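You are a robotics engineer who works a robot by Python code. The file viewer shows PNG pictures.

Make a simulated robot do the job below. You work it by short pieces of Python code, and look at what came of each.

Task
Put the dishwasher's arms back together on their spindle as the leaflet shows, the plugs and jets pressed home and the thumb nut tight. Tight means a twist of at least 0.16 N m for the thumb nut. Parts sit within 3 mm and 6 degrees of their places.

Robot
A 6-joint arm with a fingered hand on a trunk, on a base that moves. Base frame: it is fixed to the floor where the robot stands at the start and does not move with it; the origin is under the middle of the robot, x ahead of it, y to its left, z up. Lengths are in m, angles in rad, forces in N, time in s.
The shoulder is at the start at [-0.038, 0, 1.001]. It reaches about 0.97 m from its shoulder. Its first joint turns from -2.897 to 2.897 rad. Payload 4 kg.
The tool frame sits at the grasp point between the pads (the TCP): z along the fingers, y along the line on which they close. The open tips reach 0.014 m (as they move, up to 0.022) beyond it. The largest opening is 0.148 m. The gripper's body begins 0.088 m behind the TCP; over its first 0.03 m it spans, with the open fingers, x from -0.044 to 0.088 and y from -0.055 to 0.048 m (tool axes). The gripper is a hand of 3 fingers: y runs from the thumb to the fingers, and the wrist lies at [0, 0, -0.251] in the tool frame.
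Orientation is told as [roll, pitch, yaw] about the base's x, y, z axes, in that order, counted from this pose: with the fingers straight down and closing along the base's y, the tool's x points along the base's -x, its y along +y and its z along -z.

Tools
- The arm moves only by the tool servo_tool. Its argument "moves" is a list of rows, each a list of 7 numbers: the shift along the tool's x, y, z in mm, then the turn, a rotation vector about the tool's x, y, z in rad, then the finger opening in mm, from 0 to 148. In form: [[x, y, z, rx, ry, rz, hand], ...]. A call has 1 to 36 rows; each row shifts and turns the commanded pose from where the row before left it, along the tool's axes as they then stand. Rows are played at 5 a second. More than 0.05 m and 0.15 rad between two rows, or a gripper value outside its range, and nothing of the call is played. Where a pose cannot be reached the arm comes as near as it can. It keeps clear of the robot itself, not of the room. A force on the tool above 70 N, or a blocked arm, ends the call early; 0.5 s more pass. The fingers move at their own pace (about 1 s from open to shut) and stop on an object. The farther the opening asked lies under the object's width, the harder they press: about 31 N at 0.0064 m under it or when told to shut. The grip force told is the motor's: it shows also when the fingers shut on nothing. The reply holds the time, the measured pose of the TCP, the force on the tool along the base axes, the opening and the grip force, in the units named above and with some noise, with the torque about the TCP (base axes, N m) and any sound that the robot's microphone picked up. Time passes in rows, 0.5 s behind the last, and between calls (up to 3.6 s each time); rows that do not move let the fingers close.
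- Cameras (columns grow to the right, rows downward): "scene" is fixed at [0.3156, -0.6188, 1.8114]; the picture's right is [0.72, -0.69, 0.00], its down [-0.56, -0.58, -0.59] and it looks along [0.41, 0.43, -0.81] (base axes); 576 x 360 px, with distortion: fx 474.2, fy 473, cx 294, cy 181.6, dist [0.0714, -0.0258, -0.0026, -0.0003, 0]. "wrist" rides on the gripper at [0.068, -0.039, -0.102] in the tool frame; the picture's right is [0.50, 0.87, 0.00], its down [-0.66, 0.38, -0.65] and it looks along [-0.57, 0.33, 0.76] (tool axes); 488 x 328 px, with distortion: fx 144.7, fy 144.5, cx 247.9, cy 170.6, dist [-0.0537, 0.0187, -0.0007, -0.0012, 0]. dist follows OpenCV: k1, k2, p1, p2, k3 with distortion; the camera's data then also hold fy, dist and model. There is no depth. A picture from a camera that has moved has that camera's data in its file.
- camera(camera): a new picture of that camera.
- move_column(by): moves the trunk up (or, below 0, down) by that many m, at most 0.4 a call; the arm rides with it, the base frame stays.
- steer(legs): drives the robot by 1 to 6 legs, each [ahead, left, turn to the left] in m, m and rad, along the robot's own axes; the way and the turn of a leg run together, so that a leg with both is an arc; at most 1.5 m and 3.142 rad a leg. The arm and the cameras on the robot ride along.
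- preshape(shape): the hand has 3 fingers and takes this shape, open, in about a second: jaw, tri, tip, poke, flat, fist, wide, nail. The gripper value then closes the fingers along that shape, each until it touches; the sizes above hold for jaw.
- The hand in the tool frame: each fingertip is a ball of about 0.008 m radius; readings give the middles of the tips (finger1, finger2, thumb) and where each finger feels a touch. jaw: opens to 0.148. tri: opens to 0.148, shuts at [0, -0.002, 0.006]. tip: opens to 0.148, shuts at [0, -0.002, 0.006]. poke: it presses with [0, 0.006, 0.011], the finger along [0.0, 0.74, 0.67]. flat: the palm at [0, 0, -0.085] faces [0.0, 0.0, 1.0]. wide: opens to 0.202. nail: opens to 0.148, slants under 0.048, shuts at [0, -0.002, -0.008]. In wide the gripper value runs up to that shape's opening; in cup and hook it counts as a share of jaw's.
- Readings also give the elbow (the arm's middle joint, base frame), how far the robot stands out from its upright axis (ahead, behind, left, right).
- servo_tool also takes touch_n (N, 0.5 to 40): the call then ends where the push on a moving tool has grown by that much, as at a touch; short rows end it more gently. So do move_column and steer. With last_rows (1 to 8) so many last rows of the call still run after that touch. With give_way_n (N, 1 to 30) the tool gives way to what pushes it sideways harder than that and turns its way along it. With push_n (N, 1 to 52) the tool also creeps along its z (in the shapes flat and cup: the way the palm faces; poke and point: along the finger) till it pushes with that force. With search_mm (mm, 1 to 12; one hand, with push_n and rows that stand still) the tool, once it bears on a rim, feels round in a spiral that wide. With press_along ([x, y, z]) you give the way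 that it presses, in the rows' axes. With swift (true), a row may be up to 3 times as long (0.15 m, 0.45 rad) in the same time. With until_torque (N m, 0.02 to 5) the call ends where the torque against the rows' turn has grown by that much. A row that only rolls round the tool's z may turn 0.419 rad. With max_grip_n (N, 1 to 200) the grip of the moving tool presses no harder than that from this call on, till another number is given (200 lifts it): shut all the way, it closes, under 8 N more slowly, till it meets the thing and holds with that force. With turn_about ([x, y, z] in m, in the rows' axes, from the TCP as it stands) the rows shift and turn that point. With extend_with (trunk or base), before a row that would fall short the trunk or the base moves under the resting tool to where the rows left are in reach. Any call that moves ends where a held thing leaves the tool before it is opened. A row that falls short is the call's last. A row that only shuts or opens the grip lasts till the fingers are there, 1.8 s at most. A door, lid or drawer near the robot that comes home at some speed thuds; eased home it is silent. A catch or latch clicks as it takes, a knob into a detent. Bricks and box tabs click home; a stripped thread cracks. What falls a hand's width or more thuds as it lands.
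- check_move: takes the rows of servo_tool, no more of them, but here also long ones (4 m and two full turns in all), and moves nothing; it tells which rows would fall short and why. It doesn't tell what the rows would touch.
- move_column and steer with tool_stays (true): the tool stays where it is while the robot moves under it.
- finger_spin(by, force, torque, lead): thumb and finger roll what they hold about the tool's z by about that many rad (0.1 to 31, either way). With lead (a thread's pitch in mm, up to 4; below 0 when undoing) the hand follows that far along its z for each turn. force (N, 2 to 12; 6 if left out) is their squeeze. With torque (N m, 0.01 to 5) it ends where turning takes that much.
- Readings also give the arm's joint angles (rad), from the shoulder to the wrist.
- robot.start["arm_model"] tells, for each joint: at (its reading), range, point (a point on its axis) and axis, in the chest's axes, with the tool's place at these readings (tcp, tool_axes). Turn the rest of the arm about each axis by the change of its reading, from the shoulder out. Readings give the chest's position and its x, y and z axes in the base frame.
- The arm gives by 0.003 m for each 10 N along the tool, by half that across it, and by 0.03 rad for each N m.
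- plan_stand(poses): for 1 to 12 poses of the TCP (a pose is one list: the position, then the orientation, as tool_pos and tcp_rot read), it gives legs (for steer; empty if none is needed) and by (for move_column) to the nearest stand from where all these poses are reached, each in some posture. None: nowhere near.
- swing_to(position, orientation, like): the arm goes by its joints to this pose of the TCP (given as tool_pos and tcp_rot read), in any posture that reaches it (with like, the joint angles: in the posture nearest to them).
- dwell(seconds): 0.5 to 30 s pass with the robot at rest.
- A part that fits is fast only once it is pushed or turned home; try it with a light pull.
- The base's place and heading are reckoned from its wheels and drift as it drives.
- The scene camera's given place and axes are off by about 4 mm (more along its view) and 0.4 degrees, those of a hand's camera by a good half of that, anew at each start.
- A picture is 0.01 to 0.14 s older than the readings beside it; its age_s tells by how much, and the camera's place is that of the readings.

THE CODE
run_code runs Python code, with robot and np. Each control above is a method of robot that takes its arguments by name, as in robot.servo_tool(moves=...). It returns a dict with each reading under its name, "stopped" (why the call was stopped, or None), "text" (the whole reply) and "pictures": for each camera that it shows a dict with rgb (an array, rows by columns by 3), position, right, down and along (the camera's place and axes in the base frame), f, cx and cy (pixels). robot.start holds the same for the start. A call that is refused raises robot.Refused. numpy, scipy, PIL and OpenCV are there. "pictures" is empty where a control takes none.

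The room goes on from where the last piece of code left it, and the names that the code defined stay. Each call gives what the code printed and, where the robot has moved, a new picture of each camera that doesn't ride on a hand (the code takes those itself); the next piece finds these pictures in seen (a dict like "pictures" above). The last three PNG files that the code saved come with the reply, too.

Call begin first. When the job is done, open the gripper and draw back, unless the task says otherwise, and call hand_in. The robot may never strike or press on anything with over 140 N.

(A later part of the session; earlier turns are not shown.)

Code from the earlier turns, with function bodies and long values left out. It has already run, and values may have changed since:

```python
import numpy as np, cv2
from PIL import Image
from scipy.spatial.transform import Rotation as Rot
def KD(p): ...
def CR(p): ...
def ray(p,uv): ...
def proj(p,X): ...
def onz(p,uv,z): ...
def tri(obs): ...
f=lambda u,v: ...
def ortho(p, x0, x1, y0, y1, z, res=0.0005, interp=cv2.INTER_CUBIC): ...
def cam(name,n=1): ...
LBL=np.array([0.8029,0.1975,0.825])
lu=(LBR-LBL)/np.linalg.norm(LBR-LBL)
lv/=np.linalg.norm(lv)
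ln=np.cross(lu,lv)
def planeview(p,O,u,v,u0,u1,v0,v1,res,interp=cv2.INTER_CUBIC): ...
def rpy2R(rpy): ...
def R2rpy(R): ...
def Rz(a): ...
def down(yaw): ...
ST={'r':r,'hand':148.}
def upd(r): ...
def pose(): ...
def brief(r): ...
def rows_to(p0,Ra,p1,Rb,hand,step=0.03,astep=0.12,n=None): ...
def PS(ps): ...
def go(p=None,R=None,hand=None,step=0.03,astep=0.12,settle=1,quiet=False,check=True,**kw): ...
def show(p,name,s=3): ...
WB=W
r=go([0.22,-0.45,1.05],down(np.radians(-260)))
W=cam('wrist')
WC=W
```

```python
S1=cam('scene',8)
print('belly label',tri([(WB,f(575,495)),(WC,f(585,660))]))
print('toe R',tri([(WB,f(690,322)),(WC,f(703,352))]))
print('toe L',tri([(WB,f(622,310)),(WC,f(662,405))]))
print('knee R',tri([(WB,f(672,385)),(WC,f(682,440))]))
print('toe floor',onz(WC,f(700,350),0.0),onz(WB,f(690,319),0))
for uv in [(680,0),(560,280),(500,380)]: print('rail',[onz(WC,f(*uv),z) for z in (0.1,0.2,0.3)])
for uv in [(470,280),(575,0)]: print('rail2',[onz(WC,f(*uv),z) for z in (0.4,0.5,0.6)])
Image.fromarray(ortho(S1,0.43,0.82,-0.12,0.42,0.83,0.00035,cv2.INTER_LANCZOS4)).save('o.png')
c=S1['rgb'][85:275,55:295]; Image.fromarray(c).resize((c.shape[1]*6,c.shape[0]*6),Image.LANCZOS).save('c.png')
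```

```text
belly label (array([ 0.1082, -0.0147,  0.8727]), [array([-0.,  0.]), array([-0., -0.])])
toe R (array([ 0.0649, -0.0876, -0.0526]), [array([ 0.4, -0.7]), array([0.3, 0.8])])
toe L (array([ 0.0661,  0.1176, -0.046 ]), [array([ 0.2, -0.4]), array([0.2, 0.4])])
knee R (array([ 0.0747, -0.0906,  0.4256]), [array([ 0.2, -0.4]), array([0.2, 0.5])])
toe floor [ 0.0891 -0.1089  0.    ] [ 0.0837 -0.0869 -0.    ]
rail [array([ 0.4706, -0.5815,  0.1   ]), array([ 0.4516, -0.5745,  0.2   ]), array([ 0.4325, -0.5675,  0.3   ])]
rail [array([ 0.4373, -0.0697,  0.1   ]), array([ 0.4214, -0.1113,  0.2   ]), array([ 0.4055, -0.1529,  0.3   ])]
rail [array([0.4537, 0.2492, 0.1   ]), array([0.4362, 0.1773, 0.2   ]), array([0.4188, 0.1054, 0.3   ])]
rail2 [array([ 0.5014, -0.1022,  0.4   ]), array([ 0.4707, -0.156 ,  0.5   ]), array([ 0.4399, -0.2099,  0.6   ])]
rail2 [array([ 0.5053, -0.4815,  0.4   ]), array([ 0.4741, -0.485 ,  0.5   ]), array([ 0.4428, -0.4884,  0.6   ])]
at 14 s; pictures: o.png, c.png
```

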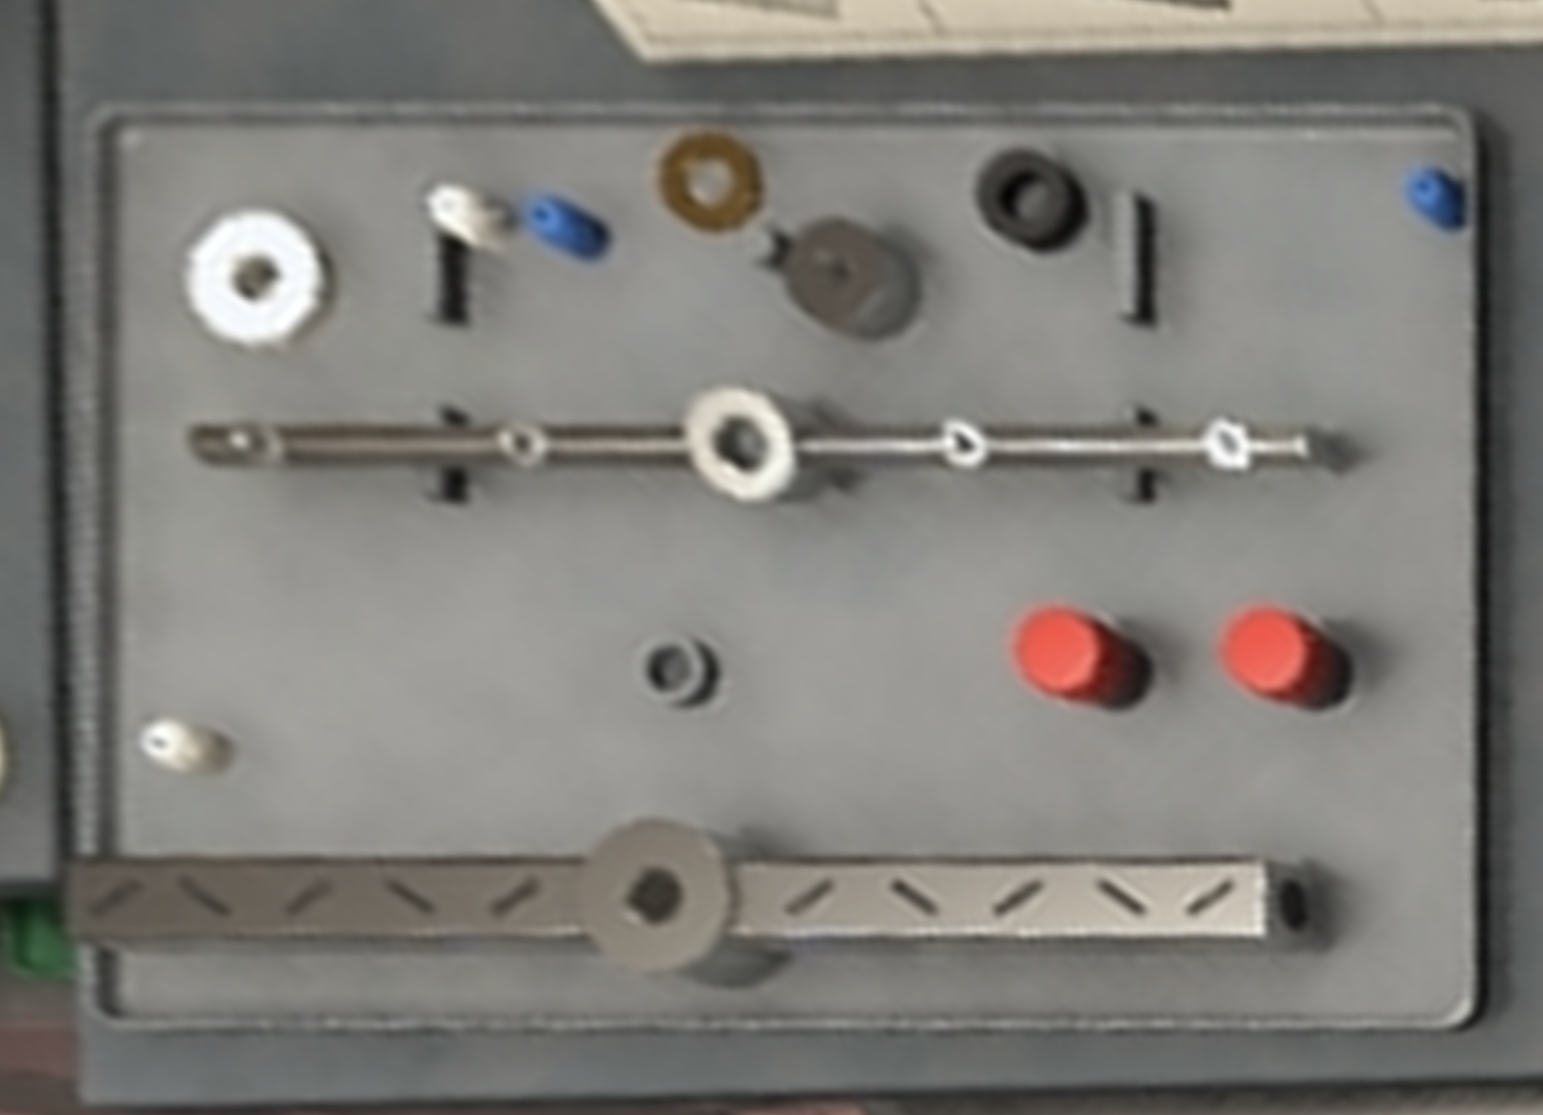

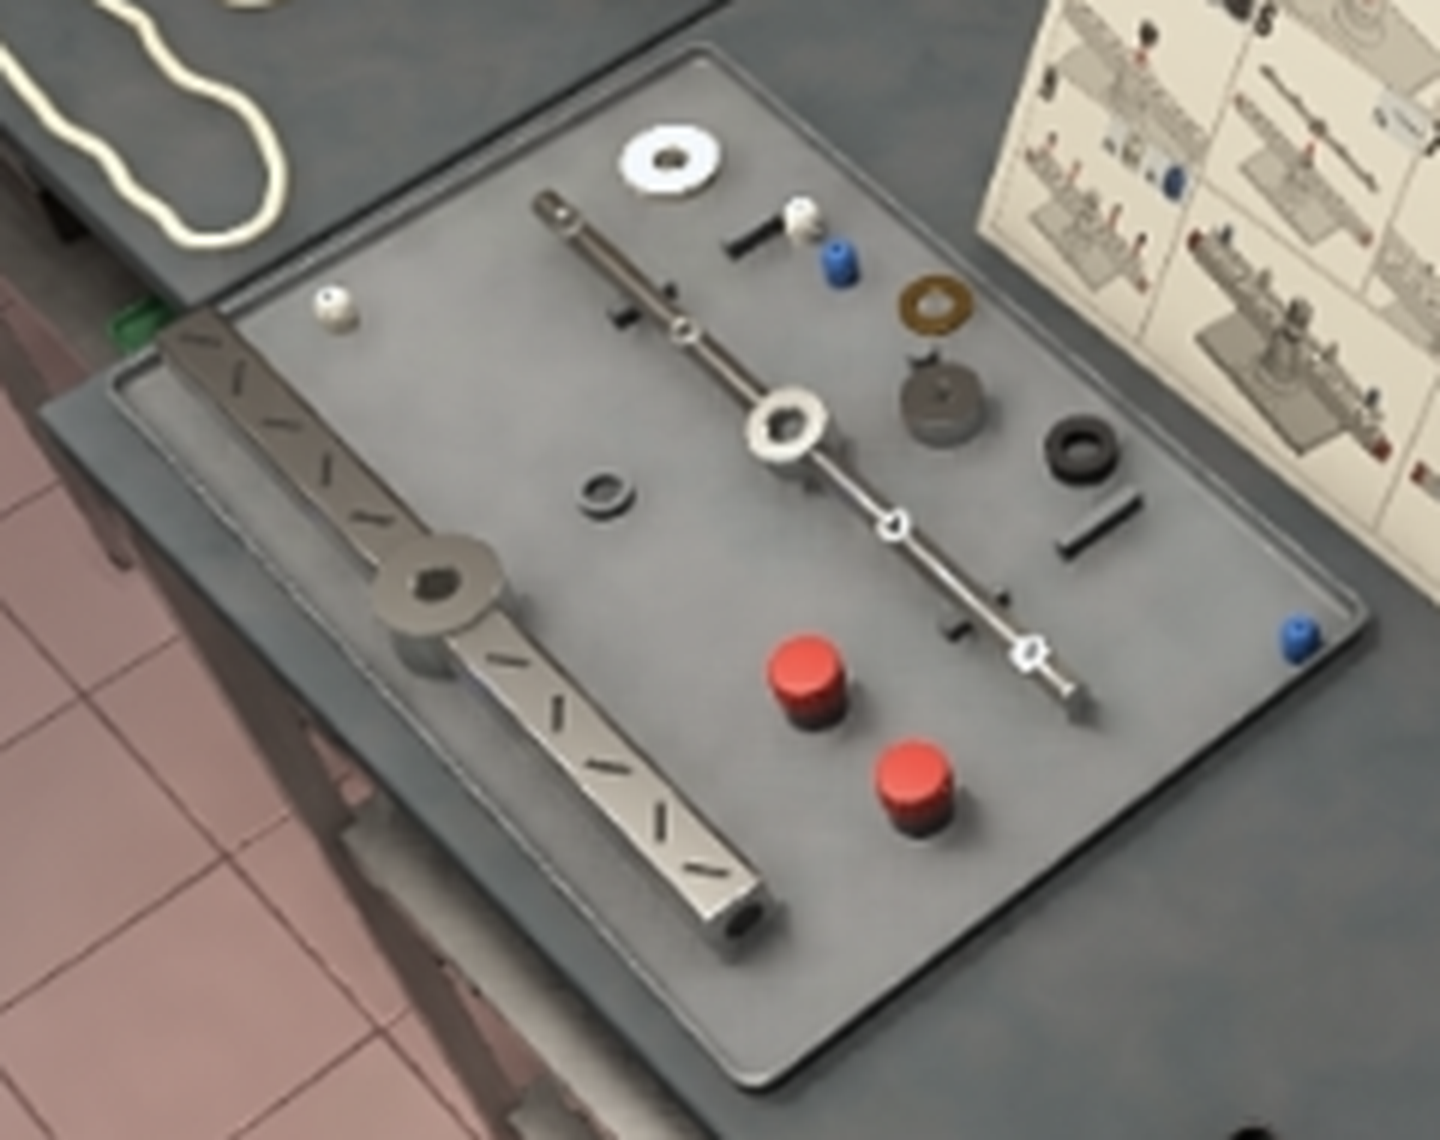

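```python
r=go([0.36,-0.25,1.18],down(np.radians(-170)),quiet=True)
r=go([0.40,0.0,1.18],down(np.radians(-90)))
def steer(legs,**kw):
    t=ST['r']['clock']; r=upd(robot.steer(legs=[list(map(float,l)) for l in legs],**kw))
    print('dt',round(r['clock']-t,2),'base',r['robot x, y, heading'],r['stands out'],r['trunk travel left (down, up)']); brief(r); return r
for i in range(3): r=steer([[0.05,0,0]])
```

```text
clock=20.5  tool_pos=[0.403, -0.0001, 1.1806]  tcp_rot=[-0.004, -0.004, -1.572]  wrist_force=[0.0, -0.6, 0.9]  wrist_torque=[-0.02, 0.02, 0.03]  width=0.1479  gripper_force=0.1 | stopped: None
   > joints allow a turn about the tool's z of: [2.967, -2.967]
dt 1.5 base [0.0483, -0.0045, -0.003] [0.454, 0.26, 0.35, 0.26] [-0.309, 0.008]
clock=22.0  tool_pos=[0.4498, -0.0023, 1.1796]  tcp_rot=[-0.005, -0.002, -1.573]  wrist_force=[0.1, -0.4, -0.3]  wrist_torque=[0.03, -0.02, -0.01]  width=0.1479  gripper_force=0.1 | stopped: None
dt 1.2 base [0.0997, 0.002, 0.0] [0.456, 0.26, 0.35, 0.26] [-0.309, 0.008]
clock=23.2  tool_pos=[0.5029, -0.0028, 1.1802]  tcp_rot=[-0.006, -0.002, -1.574]  wrist_force=[0.1, 0.6, -0.5]  wrist_torque=[0.02, 0.05, -0.01]  width=0.1479  gripper_force=0.0 | stopped: None
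dt 1.6 base [0.1499, 0.004, -0.005] [0.454, 0.26, 0.35, 0.26] [-0.309, 0.008]
clock=24.8  tool_pos=[0.5511, -0.0013, 1.1793]  tcp_rot=[-0.005, -0.002, -1.574]  wrist_force=[0.1, 0.1, 0.8]  wrist_torque=[-0.03, 0.0, 0.02]  width=0.1479  gripper_force=0.0 | stopped: None
at 25 s; pictures: scene
```

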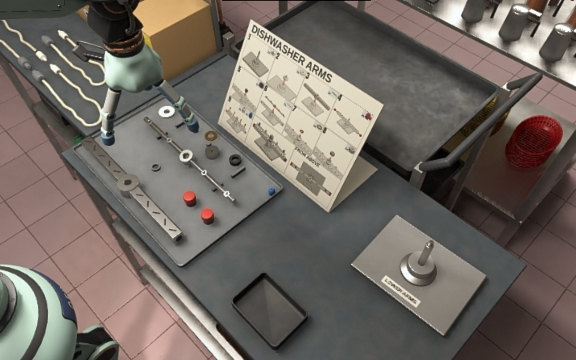

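```python
import datetime; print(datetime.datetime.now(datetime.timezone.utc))
def Ry(a): return Rot.from_rotvec([0,a,0]).as_matrix()
def Rx(a): return Rot.from_rotvec([a,0,0]).as_matrix()
CT=np.array([0.068,-0.039,-0.102])
def leafpose(u,v,al=55,gap=0.045):
    R=Ry(-np.radians(al))@down(np.radians(-30))
    P=LBL+u*lu+v*lv+gap*ln
    return P,R
P,R=leafpose(0.21,0.27); print(P,P+R@CT)
r=go(P+0.06*ln,R,hand=30)
r=go(P,R,settle=3)
W=cam('wrist',3); show(W,'wrist.png')
Image.fromarray(planeview(W,LBL,lu,lv,-0.01,0.43,-0.01,0.31,0.0003,cv2.INTER_LANCZOS4)).save('leaf.png')
```

```text
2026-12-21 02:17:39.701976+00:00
[ 0.9043 -0.01    1.0813] [ 0.7758 -0.0098  1.0756]
Traceback (most recent call last):
  File "code13", line 11, in <module>
    r=go(P+0.06*ln,R,hand=30)
  File "code8", line 11, in go
    raise RuntimeError('NOT REACHABLE: '+c['text'])
RuntimeError: NOT REACHABLE: would fall short: row 11, 12 (row 11: the arm can't take that pose from this posture; short by 0.006 m and 0.017 rad; another posture of the arm reaches the last pose; with extend_with the robot looks for a place from which the rows are in reach)
fingertips at the last pose, as now bent (base frame): [[0.835, 0.059, 1.075], [0.905, -0.012, 1.176], [0.834, -0.083, 1.075]]
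at 25 s; pictures: scene
```

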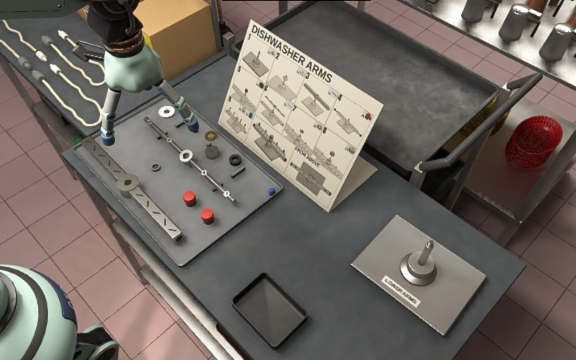

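```python
AM=robot.start['arm_model']; AT=np.array(AM['at']); AP=np.array(AM['point']); AX=np.array(AM['axis']); RNG=np.array(AM['range'])
IDX=[0,1,3,4,5,6]
def fk_chest(q):
    R=np.eye(3);t=np.zeros(3); pts=[];axs=[]
    for i in range(7):
        pts.append(R@AP[i]+t)
        if i==2: axs.append(np.zeros(3)); continue
        a=AX[i]/np.linalg.norm(AX[i]); axs.append(R@a)
        Ri=Rot.from_rotvec(a*(q[i]-AT[i])).as_matrix()
        t=t+R@(AP[i]-Ri@AP[i]); R=R@Ri
    return R@np.array(AM['tcp'])+t, R@np.array(AM['tool_axes']).T, np.array(pts), np.array(axs)
def chest(r=None):
    r=r or ST['r']; return np.array(r['chest position']),np.array(r['chest axes']).T
def ik(P,R,q0=None,ch=None):
    c,C=ch or chest(); q=np.array(ST['r']['joint angles'] if q0 is None else q0,float)
    Pc=C.T@(np.array(P)-c); Rc=C.T@R
    for it in range(150):
        p,Rr,pts,axs=fk_chest(q)
        e=np.r_[Pc-p,0.3*Rot.from_matrix(Rc@Rr.T).as_rotvec()]
        if np.linalg.norm(e)<1e-5: break
        J=np.array([np.r_[np.cross(axs[i],p-pts[i]),0.3*axs[i]] for i in IDX]).T
        dq=J.T@np.linalg.solve(J@J.T+1e-4*np.eye(6),e); m=np.abs(dq).max()
        if m>0.2: dq*=0.2/m
        q[IDX]+=dq; q=np.clip(q,RNG[:,0],RNG[:,1])
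    return q,np.linalg.norm(e)
r=ST['r']; c,C=chest(); p,Rr,_,_=fk_chest(r['joint angles']); print(c+C@p,r['tool_pos'],R2rpy(C@Rr),r['tcp_rot'])
for al in (30,40,50):
    for v in (0.29,0.2,0.11):
        P,R=leafpose(0.21,v,al); print(al,v,P+R@CT,ik(P,R))
for dx in (0,0.02,0.04):
  for z in (0.87,0.96,1.02):
    print(dx,z,ik([0.845-dx,0,z],down(-np.pi/2)))
```

```text
[ 0.5521 -0.003   1.1806] [0.5511, -0.0013, 1.1793] [-0.0034 -0.002  -1.5762] [-0.005, -0.002, -1.574]
30 0.29 [ 0.7955 -0.0095  1.1478] (array([ 0.0123,  0.7718,  0.    ,  1.0119,  0.0111,  0.7523, -1.0665]), np.float64(1.7229457854733527e-07))
30 0.2 [ 0.7505 -0.0106  1.0698] (array([ 0.0151,  0.7161,  0.    ,  1.3565,  0.0206,  0.4635, -1.0791]), np.float64(4.56182332805119e-06))
30 0.11 [ 0.7054 -0.0118  0.9919] (array([ 0.0183,  0.7354,  0.    ,  1.5896,  0.0528,  0.2114, -1.1149]), np.float64(1.9949247364502252e-06))
40 0.29 [ 0.7887 -0.0095  1.1264] (array([ 0.0131,  0.6787,  0.    ,  1.2623,  0.0244,  0.4207, -1.0797]), np.float64(8.984581827185446e-06))
40 0.2 [ 0.7437 -0.0106  1.0484] (array([ 0.0161,  0.6661,  0.    ,  1.5392,  0.0778,  0.1567, -1.1364]), np.float64(3.4439537238448577e-06))
40 0.11 [ 0.6987 -0.0118  0.9705] (array([ 0.0196,  0.7157,  0.    ,  1.7358, -0.1615, -0.0911, -0.9012]), np.float64(7.490794509176561e-06))
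50 0.29 [ 0.7858 -0.0095  1.1041] (array([ 0.0138,  0.6321,  0.    ,  1.4468,  0.1125,  0.1087, -1.1678]), np.float64(5.798318757378647e-06))
50 0.2 [ 0.7408 -0.0106  1.0262] (array([ 0.017 ,  0.6527,  0.    ,  1.6801, -0.1022, -0.1465, -0.9567]), np.float64(5.403420877885167e-06))
50 0.11 [ 0.6958 -0.0118  0.9483] (array([ 0.0182,  0.7292,  0.    ,  1.8609, -2.8623,  0.4031,  2.117 ]), np.float64(0.09991730168646001))
0 0.87 (array([-0.0029,  1.233 ,  0.    ,  0.6562, -0.0003,  1.1704,  0.0018]), np.float64(6.670210586336879e-07))
0 0.96 (array([-0.0029,  1.1079,  0.    ,  0.651 , -0.0003,  1.3006,  0.0018]), np.float64(3.4447382841741603e-06))
0 1.02 (array([-0.0029,  1.0688,  0.    ,  0.5573, -0.0003,  1.4334,  0.0018]), np.float64(6.863368627771277e-07))
0.02 0.87 (array([-0.0029,  1.1368,  0.    ,  0.8606, -0.0003,  1.0621,  0.0019]), np.float64(2.728285662719276e-07))
0.02 0.96 (array([-0.003 ,  1.0074,  0.    ,  0.8569, -0.0003,  1.1953,  0.0019]), np.float64(1.0637161574024537e-06))
0.02 1.02 (array([-0.003 ,  0.9507,  0.    ,  0.7947, -0.0003,  1.3142,  0.0019]), np.float64(1.3405348718553992e-06))
0.04 0.87 (array([-0.003 ,  1.0645,  0.    ,  1.0159, -0.0003,  0.9791,  0.0019]), np.float64(4.760981593236556e-07))
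0.04 0.96 (array([-0.003 ,  0.9309,  0.    ,  1.0128, -0.0003,  1.1159,  0.0019]), np.float64(1.3226643107291706e-06))
0.04 1.02 (array([-0.003 ,  0.8663,  0.    ,  0.9616, -0.0003,  1.2316,  0.0019]), np.float64(1.0779722693927783e-06))
at 25 s; pictures: none, as the robot has not moved
```

```python
P,R=leafpose(0.21,0.27,35,0.035)
r=go(P+0.08*ln,R,hand=30)
r=go(P,R,settle=3)
W=cam('wrist',3); show(W,'wrist.png')
Image.fromarray(planeview(W,LBL,lu,lv,-0.01,0.43,-0.01,0.31,0.0003,cv2.INTER_LANCZOS4)).save('leaf.png')
```

```text
clock=27.6  tool_pos=[0.8435, -0.0115, 1.1167]  tcp_rot=[0.337, -0.518, -0.614]  wrist_force=[0.2, 0.1, -0.1]  wrist_torque=[0.02, 0.03, -0.02]  width=0.0281  gripper_force=0.1 | stopped: None
   > joints allow a turn about the tool's z of: [4.014, -1.92]
clock=28.9  tool_pos=[0.9111, -0.0103, 1.0755]  tcp_rot=[0.337, -0.518, -0.614]  wrist_force=[-0.7, -0.1, 0.4]  mean force=[0.6, -0.06, 0.0]  wrist_torque=[-0.01, 0.01, 0.0]  width=0.0287  gripper_force=0.0 | stopped: None
   > joints allow a turn about the tool's z of: [4.014, -1.92]
at 29 s; pictures: scene, wrist.png, leaf.png
```

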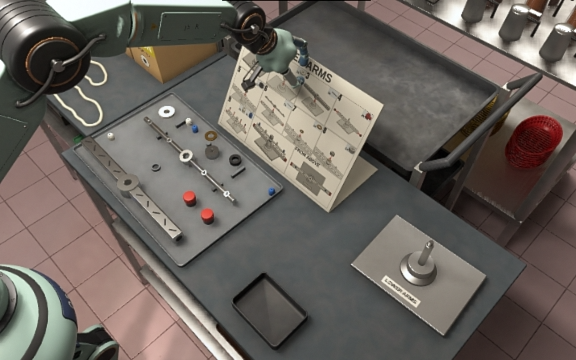

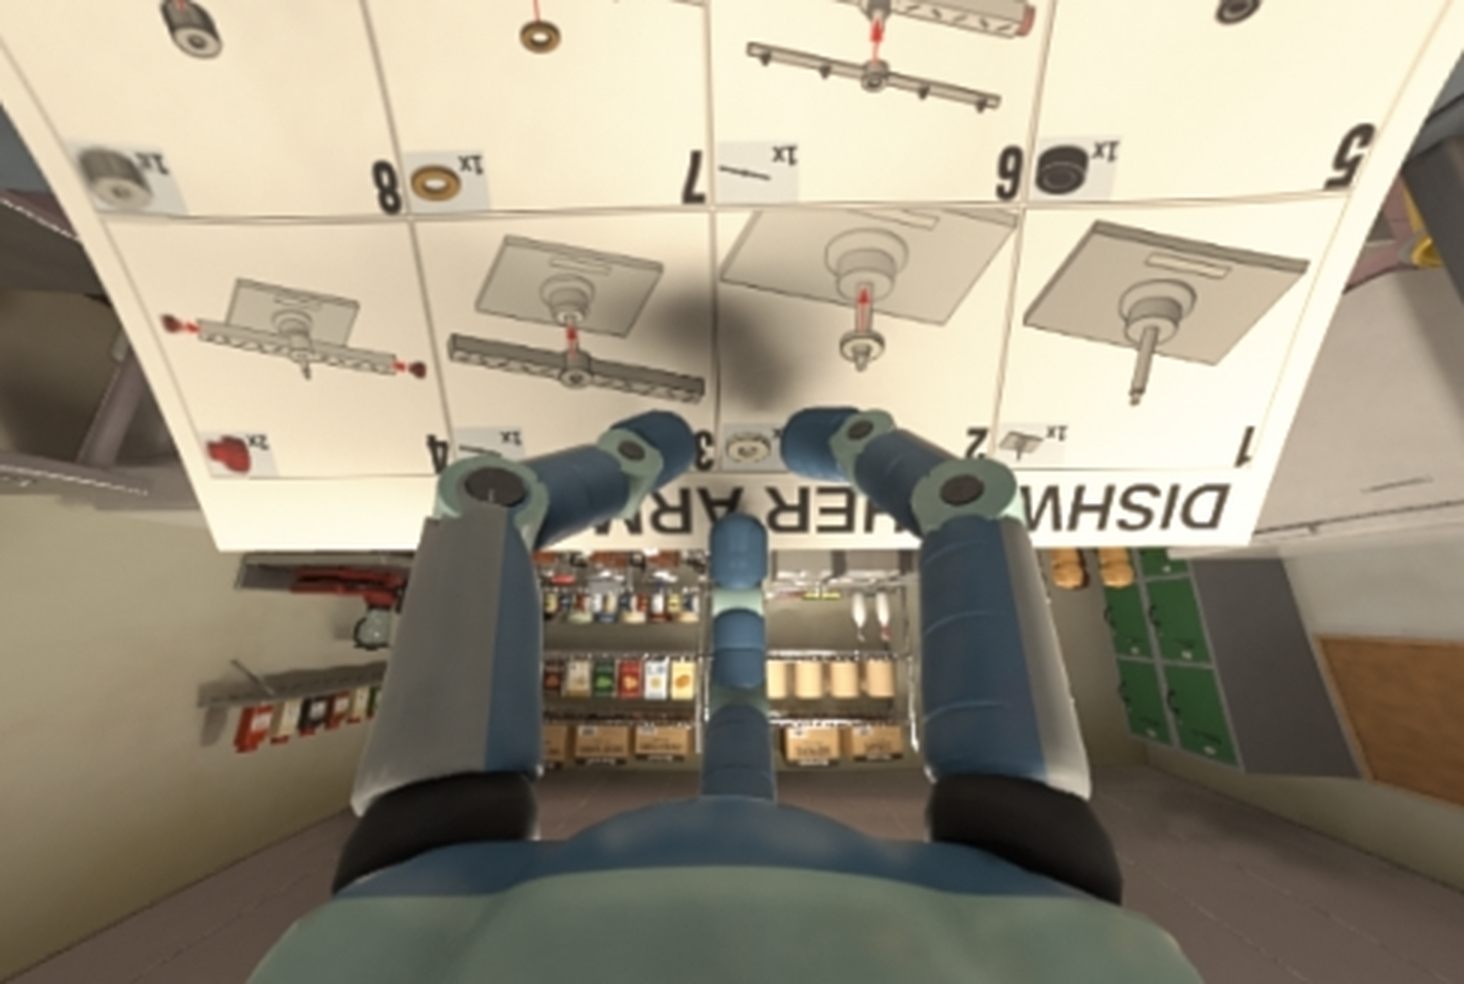

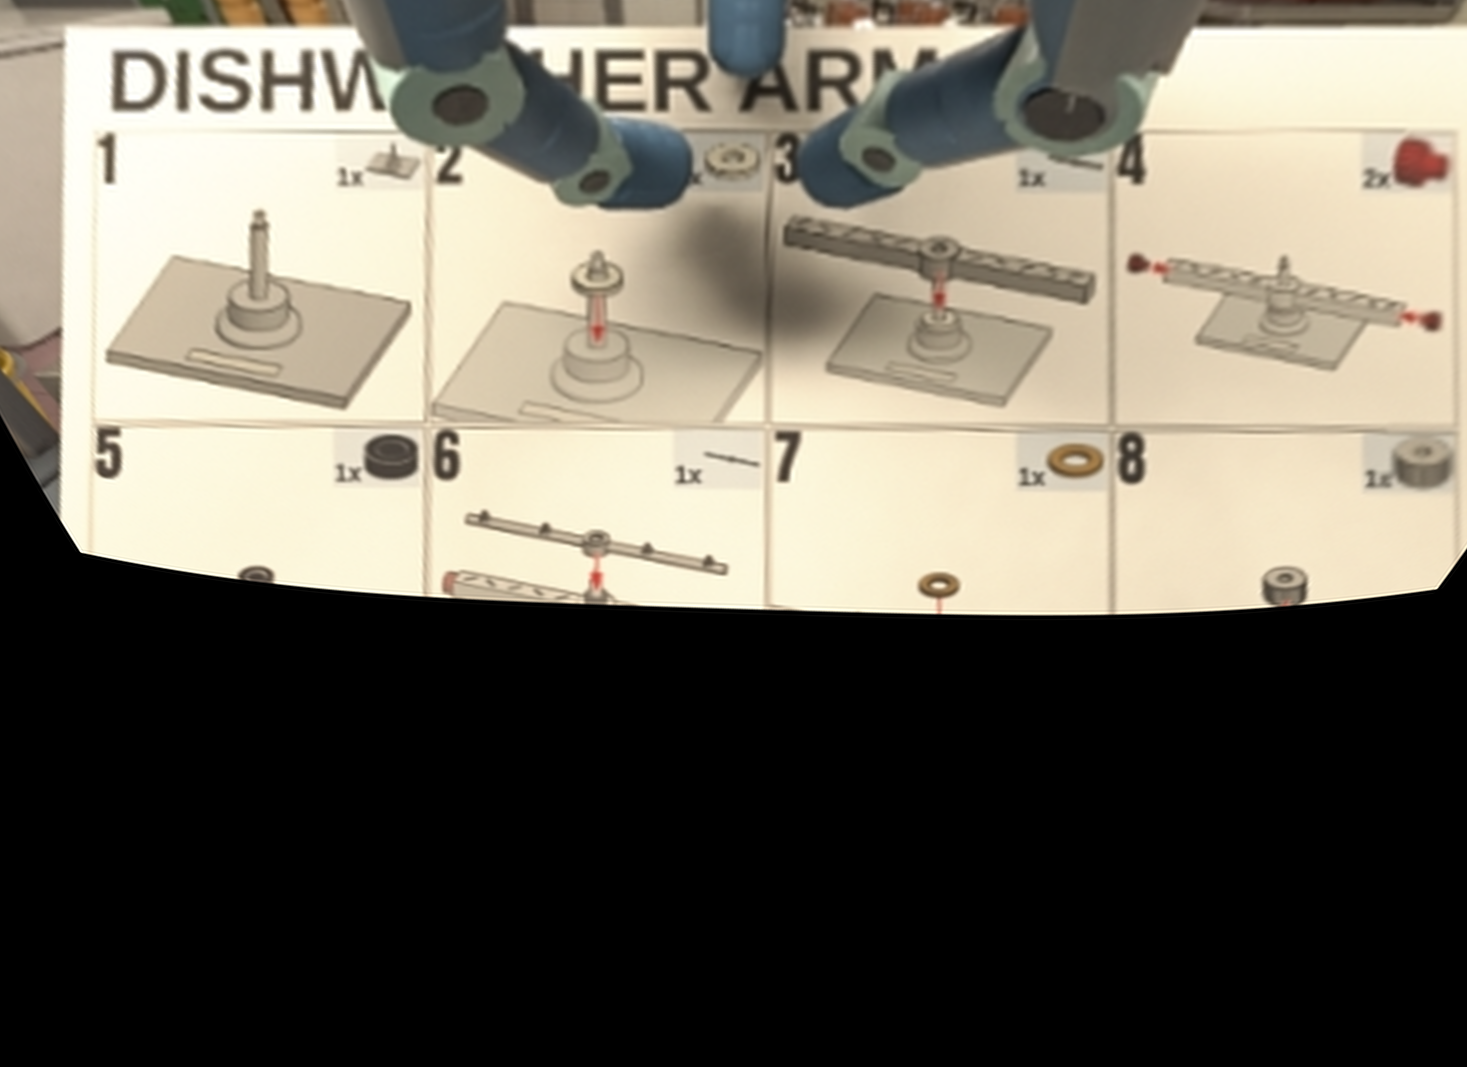

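```python
LV=[W]
P,R=leafpose(0.21,0.205,32,0.035); r=go(P,R,settle=3)
W=cam('wrist',4); LV.append(W)
Image.fromarray(planeview(W,LBL,lu,lv,0.0,0.44,0.06,0.2,0.00025,cv2.INTER_LANCZOS4)).save('leaf1.png')
P,R=leafpose(0.21,0.125,30,0.035); r=go(P,R,settle=3)
W=cam('wrist',4); LV.append(W)
Image.fromarray(planeview(W,LBL,lu,lv,0.0,0.44,-0.01,0.12,0.00025,cv2.INTER_LANCZOS4)).save('leaf2.png')
P,R=leafpose(0.10,0.125,30,0.035); r=go(P,R,settle=3)
W=cam('wrist',4); LV.append(W)
Image.fromarray(planeview(W,LBL,lu,lv,0.0,0.28,-0.01,0.12,0.00016,cv2.INTER_LANCZOS4)).save('leaf3.png')
```

```text
clock=30.1  tool_pos=[0.8837, -0.01, 1.0227]  tcp_rot=[0.301, -0.481, -0.6]  wrist_force=[0.1, -0.5, -0.6]  mean force=[0.02, -0.07, -0.5]  wrist_torque=[-0.01, 0.02, -0.03]  width=0.0287  gripper_force=0.1 | stopped: None
   > joints allow a turn about the tool's z of: [4.014, -1.92]
clock=31.4  tool_pos=[0.8429, -0.0139, 0.9502]  tcp_rot=[0.288, -0.448, -0.594]  wrist_force=[-0.8, -0.3, 0.6]  mean force=[-0.19, -0.31, -0.52]  wrist_torque=[0.01, 0.02, -0.01]  width=0.0288  gripper_force=0.1 | stopped: None
   > joints allow a turn about the tool's z of: [4.189, -1.92]
clock=32.9  tool_pos=[0.8365, 0.1001, 0.9501]  tcp_rot=[0.279, -0.445, -0.581]  wrist_force=[-0.4, -0.3, 0.4]  mean force=[0.0, 0.13, -0.47]  wrist_torque=[-0.03, 0.03, 0.0]  width=0.0288  gripper_force=0.1 | stopped: None
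   > joints allow a turn about the tool's z of: [3.491, -2.443]
at 33 s; pictures: scene, leaf1.png, leaf2.png, leaf3.png
```

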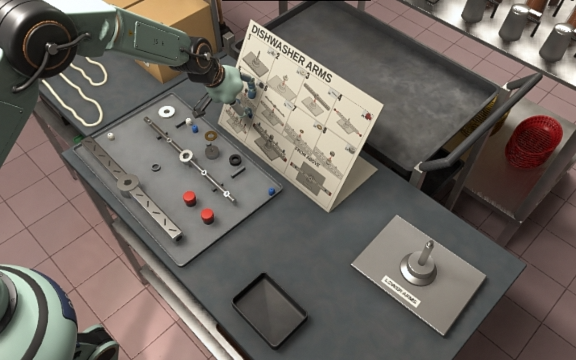

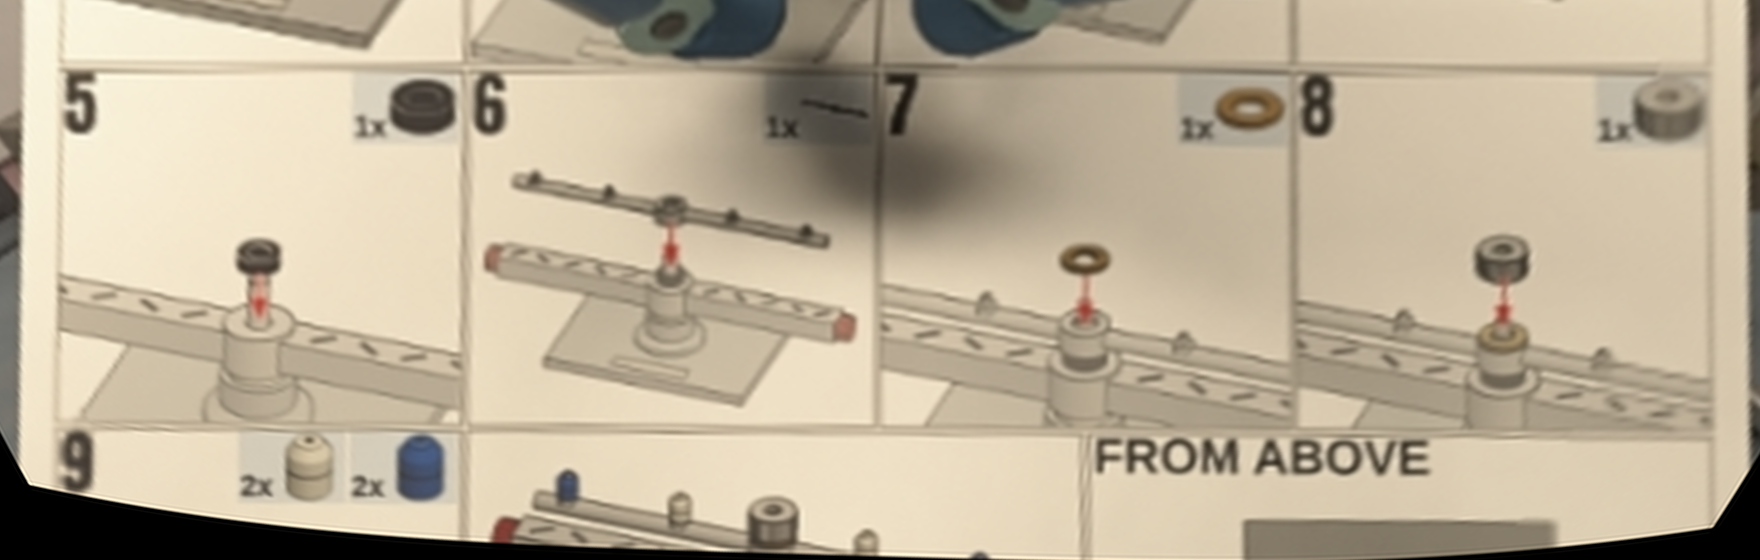

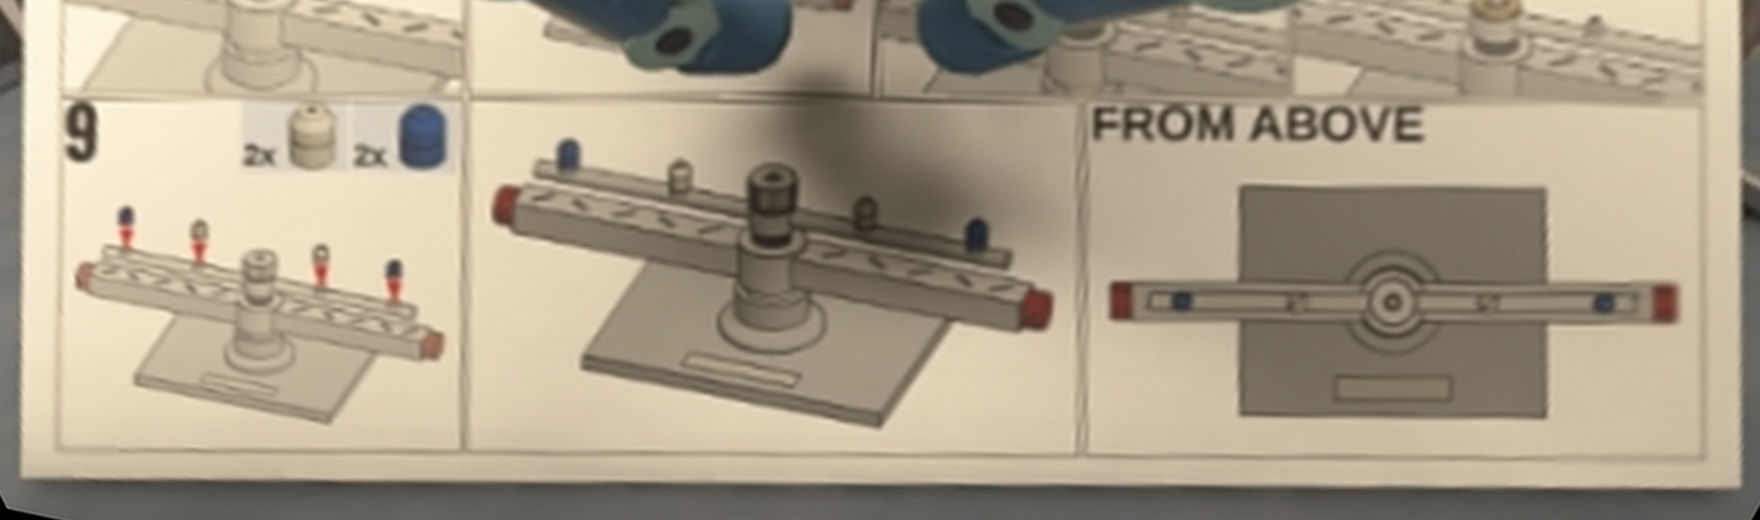

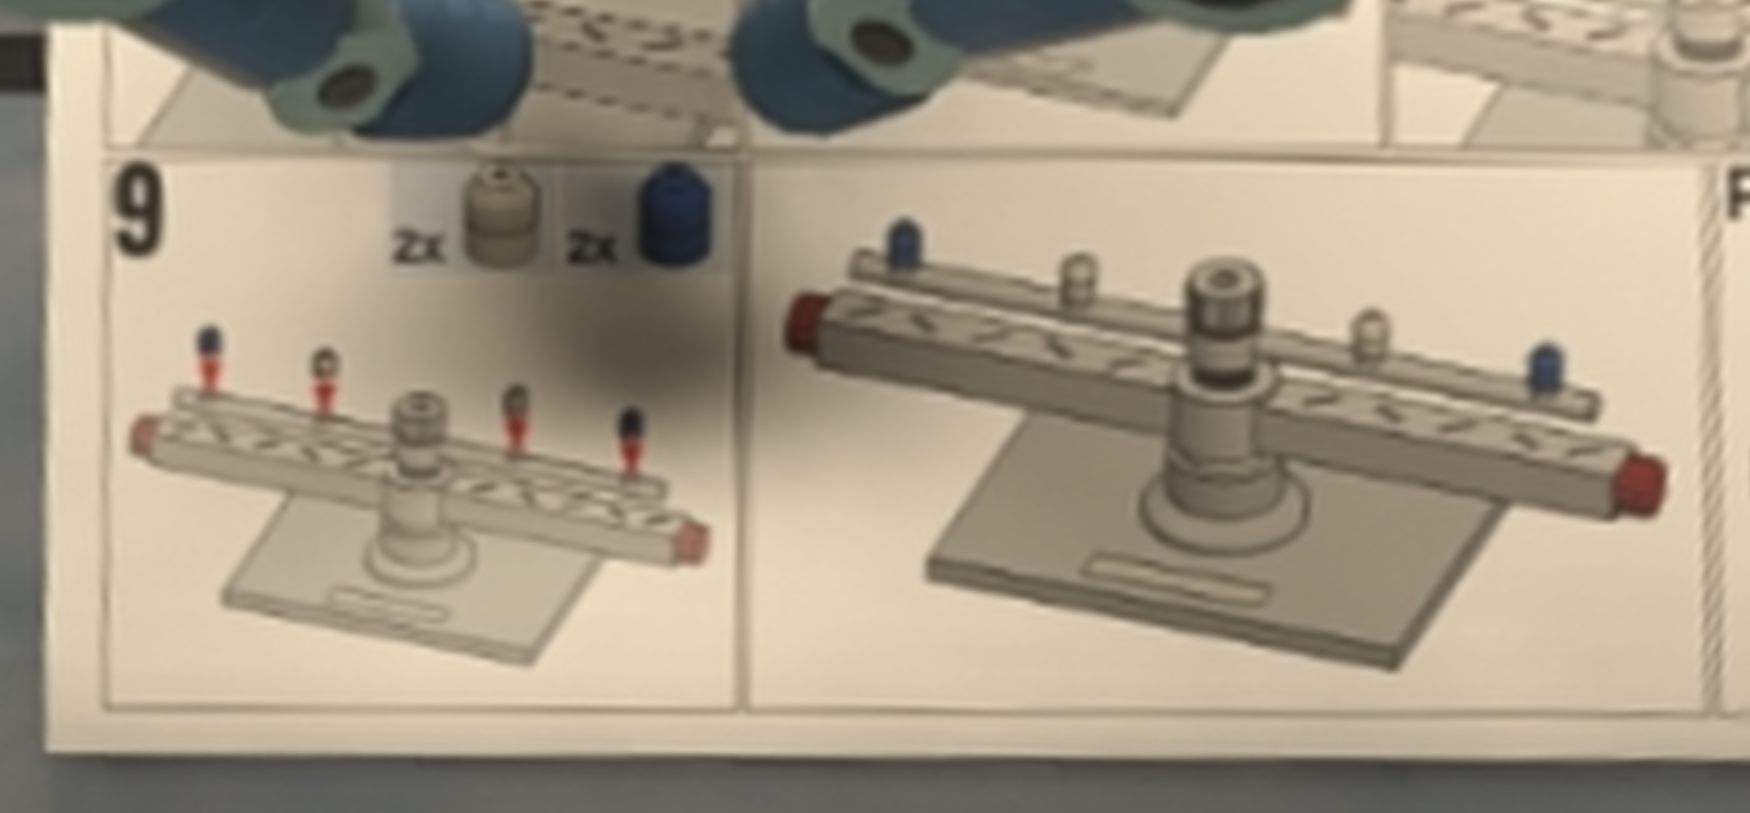

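```python
p0,Ra=pose()
r=go(p0+0.08*ln+[0,0,0.03],Ra,quiet=True)
r=go([0.66,0.1,0.96],down(np.radians(-90)),hand=100)
def tips(r=None):
    r=r or ST['r']; return np.array(r['fingertips'])
def hand(w,n=1,quiet=True,**kw):
    ST['hand']=float(w); r=upd(robot.servo_tool(moves=[[0,0,0,0,0,0,float(w)]]*n,**kw))
    if not quiet or r['stopped']: brief(r)
    return r
TIPS={}
ims=[]
for sh in ['jaw','tri','tip','nail']:
    r=upd(robot.preshape(shape=sh)); 
    for w in [100,70,50,40,30,20,10,0]:
        r=hand(w,2); TIPS[sh,w]=(r['width'],tips()); print(sh,w,r['width'],r['gripper_force'],tips().tolist())
        if w==20: ims.append(cam('wrist')['rgb'])
im=np.vstack([np.hstack(ims[:2]),np.hstack(ims[2:])]); Image.fromarray(im).resize((im.shape[1]*2,im.shape[0]*2),Image.LANCZOS).save('shapes.png')
```

```text
clock=37.0  tool_pos=[0.6591, 0.0981, 0.9594]  tcp_rot=[-0.004, 0.0, -1.57]  wrist_force=[-0.7, 0.0, 0.5]  wrist_torque=[0.0, 0.0, 0.03]  width=0.0983  gripper_force=0.0 | stopped: None
   > joints allow a turn about the tool's z of: [2.793, -3.142]
jaw 100 0.0982 0.0 [[0.049, 0.0288, 0.0061], [-0.0497, 0.0283, 0.0068], [0.0001, -0.0588, 0.0056]]
jaw 70 0.07 0.0 [[0.0373, 0.0211, 0.0063], [-0.0369, 0.0212, 0.007], [-0.0004, -0.0431, 0.0057]]
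jaw 50 0.0494 0.1 [[0.0272, 0.015, 0.0063], [-0.0282, 0.0168, 0.0058], [-0.0005, -0.0317, 0.0055]]
jaw 40 0.0403 0.1 [[0.0245, 0.0134, 0.0056], [-0.0242, 0.0143, 0.0053], [0.0008, -0.0267, 0.0061]]
jaw 30 0.0296 0.0 [[0.0203, 0.0114, 0.0059], [-0.0191, 0.0115, 0.0058], [-0.0001, -0.0224, 0.0059]]
jaw 20 0.02 0.1 [[0.0147, 0.009, 0.0061], [-0.0149, 0.009, 0.006], [-0.0005, -0.0186, 0.0067]]
jaw 10 0.0101 0.1 [[0.0104, 0.0047, 0.0058], [-0.0111, 0.0063, 0.0058], [0.0003, -0.0134, 0.0056]]
jaw 0 0.0 30.9 [[0.0056, 0.0024, 0.0053], [-0.0056, 0.0026, 0.0047], [-0.0002, -0.0049, 0.005]]
tri 100 0.0979 0.0 [[0.0503, 0.0294, 0.0057], [-0.0486, 0.03, 0.0061], [-0.0006, -0.0584, 0.0062]]
tri 70 0.0696 0.2 [[0.0378, 0.0204, 0.0062], [-0.0373, 0.0213, 0.0063], [-0.0004, -0.0421, 0.006]]
tri 50 0.0505 0.1 [[0.0281, 0.0153, 0.0049], [-0.0275, 0.0156, 0.0054], [-0.0011, -0.0328, 0.0063]]
tri 40 0.0396 0.0 [[0.0228, 0.0128, 0.0055], [-0.0233, 0.0134, 0.0048], [0.0, -0.0267, 0.0049]]
tri 30 0.0298 0.0 [[0.0195, 0.0107, 0.0058], [-0.0198, 0.0116, 0.0058], [-0.0003, -0.023, 0.0065]]
tri 20 0.0193 0.0 [[0.0151, 0.0089, 0.0057], [-0.0147, 0.0085, 0.0057], [-0.0001, -0.0183, 0.0056]]
tri 10 0.0101 0.1 [[0.0092, 0.0049, 0.0057], [-0.0095, 0.0051, 0.0056], [-0.0002, -0.0126, 0.0062]]
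tri 0 0.0 30.3 [[0.0048, 0.0037, 0.0053], [-0.0047, 0.0037, 0.0049], [0.0001, -0.0051, 0.0045]]
tip 100 0.0979 0.1 [[0.0492, 0.0289, 0.0058], [-0.0501, 0.0293, 0.0059], [0.0, -0.0581, 0.0058]]
tip 70 0.0703 0.0 [[0.0373, 0.0209, 0.0057], [-0.0366, 0.021, 0.0052], [-0.0003, -0.0435, 0.006]]
tip 50 0.0496 0.0 [[0.028, 0.016, 0.0061], [-0.0279, 0.0161, 0.0062], [0.0006, -0.0335, 0.0058]]
tip 40 0.0361 0.1 [[0.0206, 0.0131, 0.0056], [-0.02, 0.0111, 0.0055], [0.0003, -0.0249, 0.0062]]
tip 30 0.031 0.0 [[0.0197, 0.0106, 0.0052], [-0.019, 0.0111, 0.0063], [0.0005, -0.023, 0.0047]]
tip 20 0.0178 0.0 [[0.0121, 0.0072, 0.0047], [-0.0113, 0.0061, 0.004], [-0.0003, -0.015, 0.0055]]
tip 10 0.0096 0.1 [[0.0082, 0.0042, 0.0047], [-0.0073, 0.0032, 0.0044], [0.0001, -0.0104, 0.0041]]
tip 0 0.0001 30.7 [[0.005, 0.0033, 0.0047], [-0.005, 0.0028, 0.006], [-0.0004, -0.0049, 0.0048]]
nail 100 0.0992 0.0 [[0.0486, 0.0276, 0.0055], [-0.0489, 0.0277, 0.005], [0.0008, -0.0583, 0.006]]
nail 70 0.0707 0.0 [[0.0367, 0.0211, 0.0052], [-0.0356, 0.0205, 0.0051], [-0.0002, -0.0428, 0.0044]]
nail 50 0.0502 0.1 [[0.0288, 0.0163, -0.0069], [-0.0289, 0.0155, -0.0061], [-0.0003, -0.0329, -0.0069]]
nail 40 0.0395 0.0 [[0.0235, 0.0143, -0.0086], [-0.0236, 0.0142, -0.0074], [0.0002, -0.0279, -0.0083]]
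nail 30 0.028 0.1 [[0.0191, 0.0114, -0.0094], [-0.0189, 0.011, -0.0084], [0.0003, -0.0231, -0.0083]]
nail 20 0.0185 0.0 [[0.0137, 0.0084, -0.0089], [-0.0141, 0.0073, -0.0087], [0.0, -0.0172, -0.0094]]
nail 10 0.01 0.0 [[0.01, 0.007, -0.0088], [-0.0107, 0.0059, -0.0086], [0.0, -0.0135, -0.0094]]
nail 0 0.0001 31.4 [[0.0055, 0.0039, -0.0089], [-0.0053, 0.0045, -0.0085], [0.0002, -0.005, -0.0088]]
at 81 s; pictures: scene, shapes.png
```

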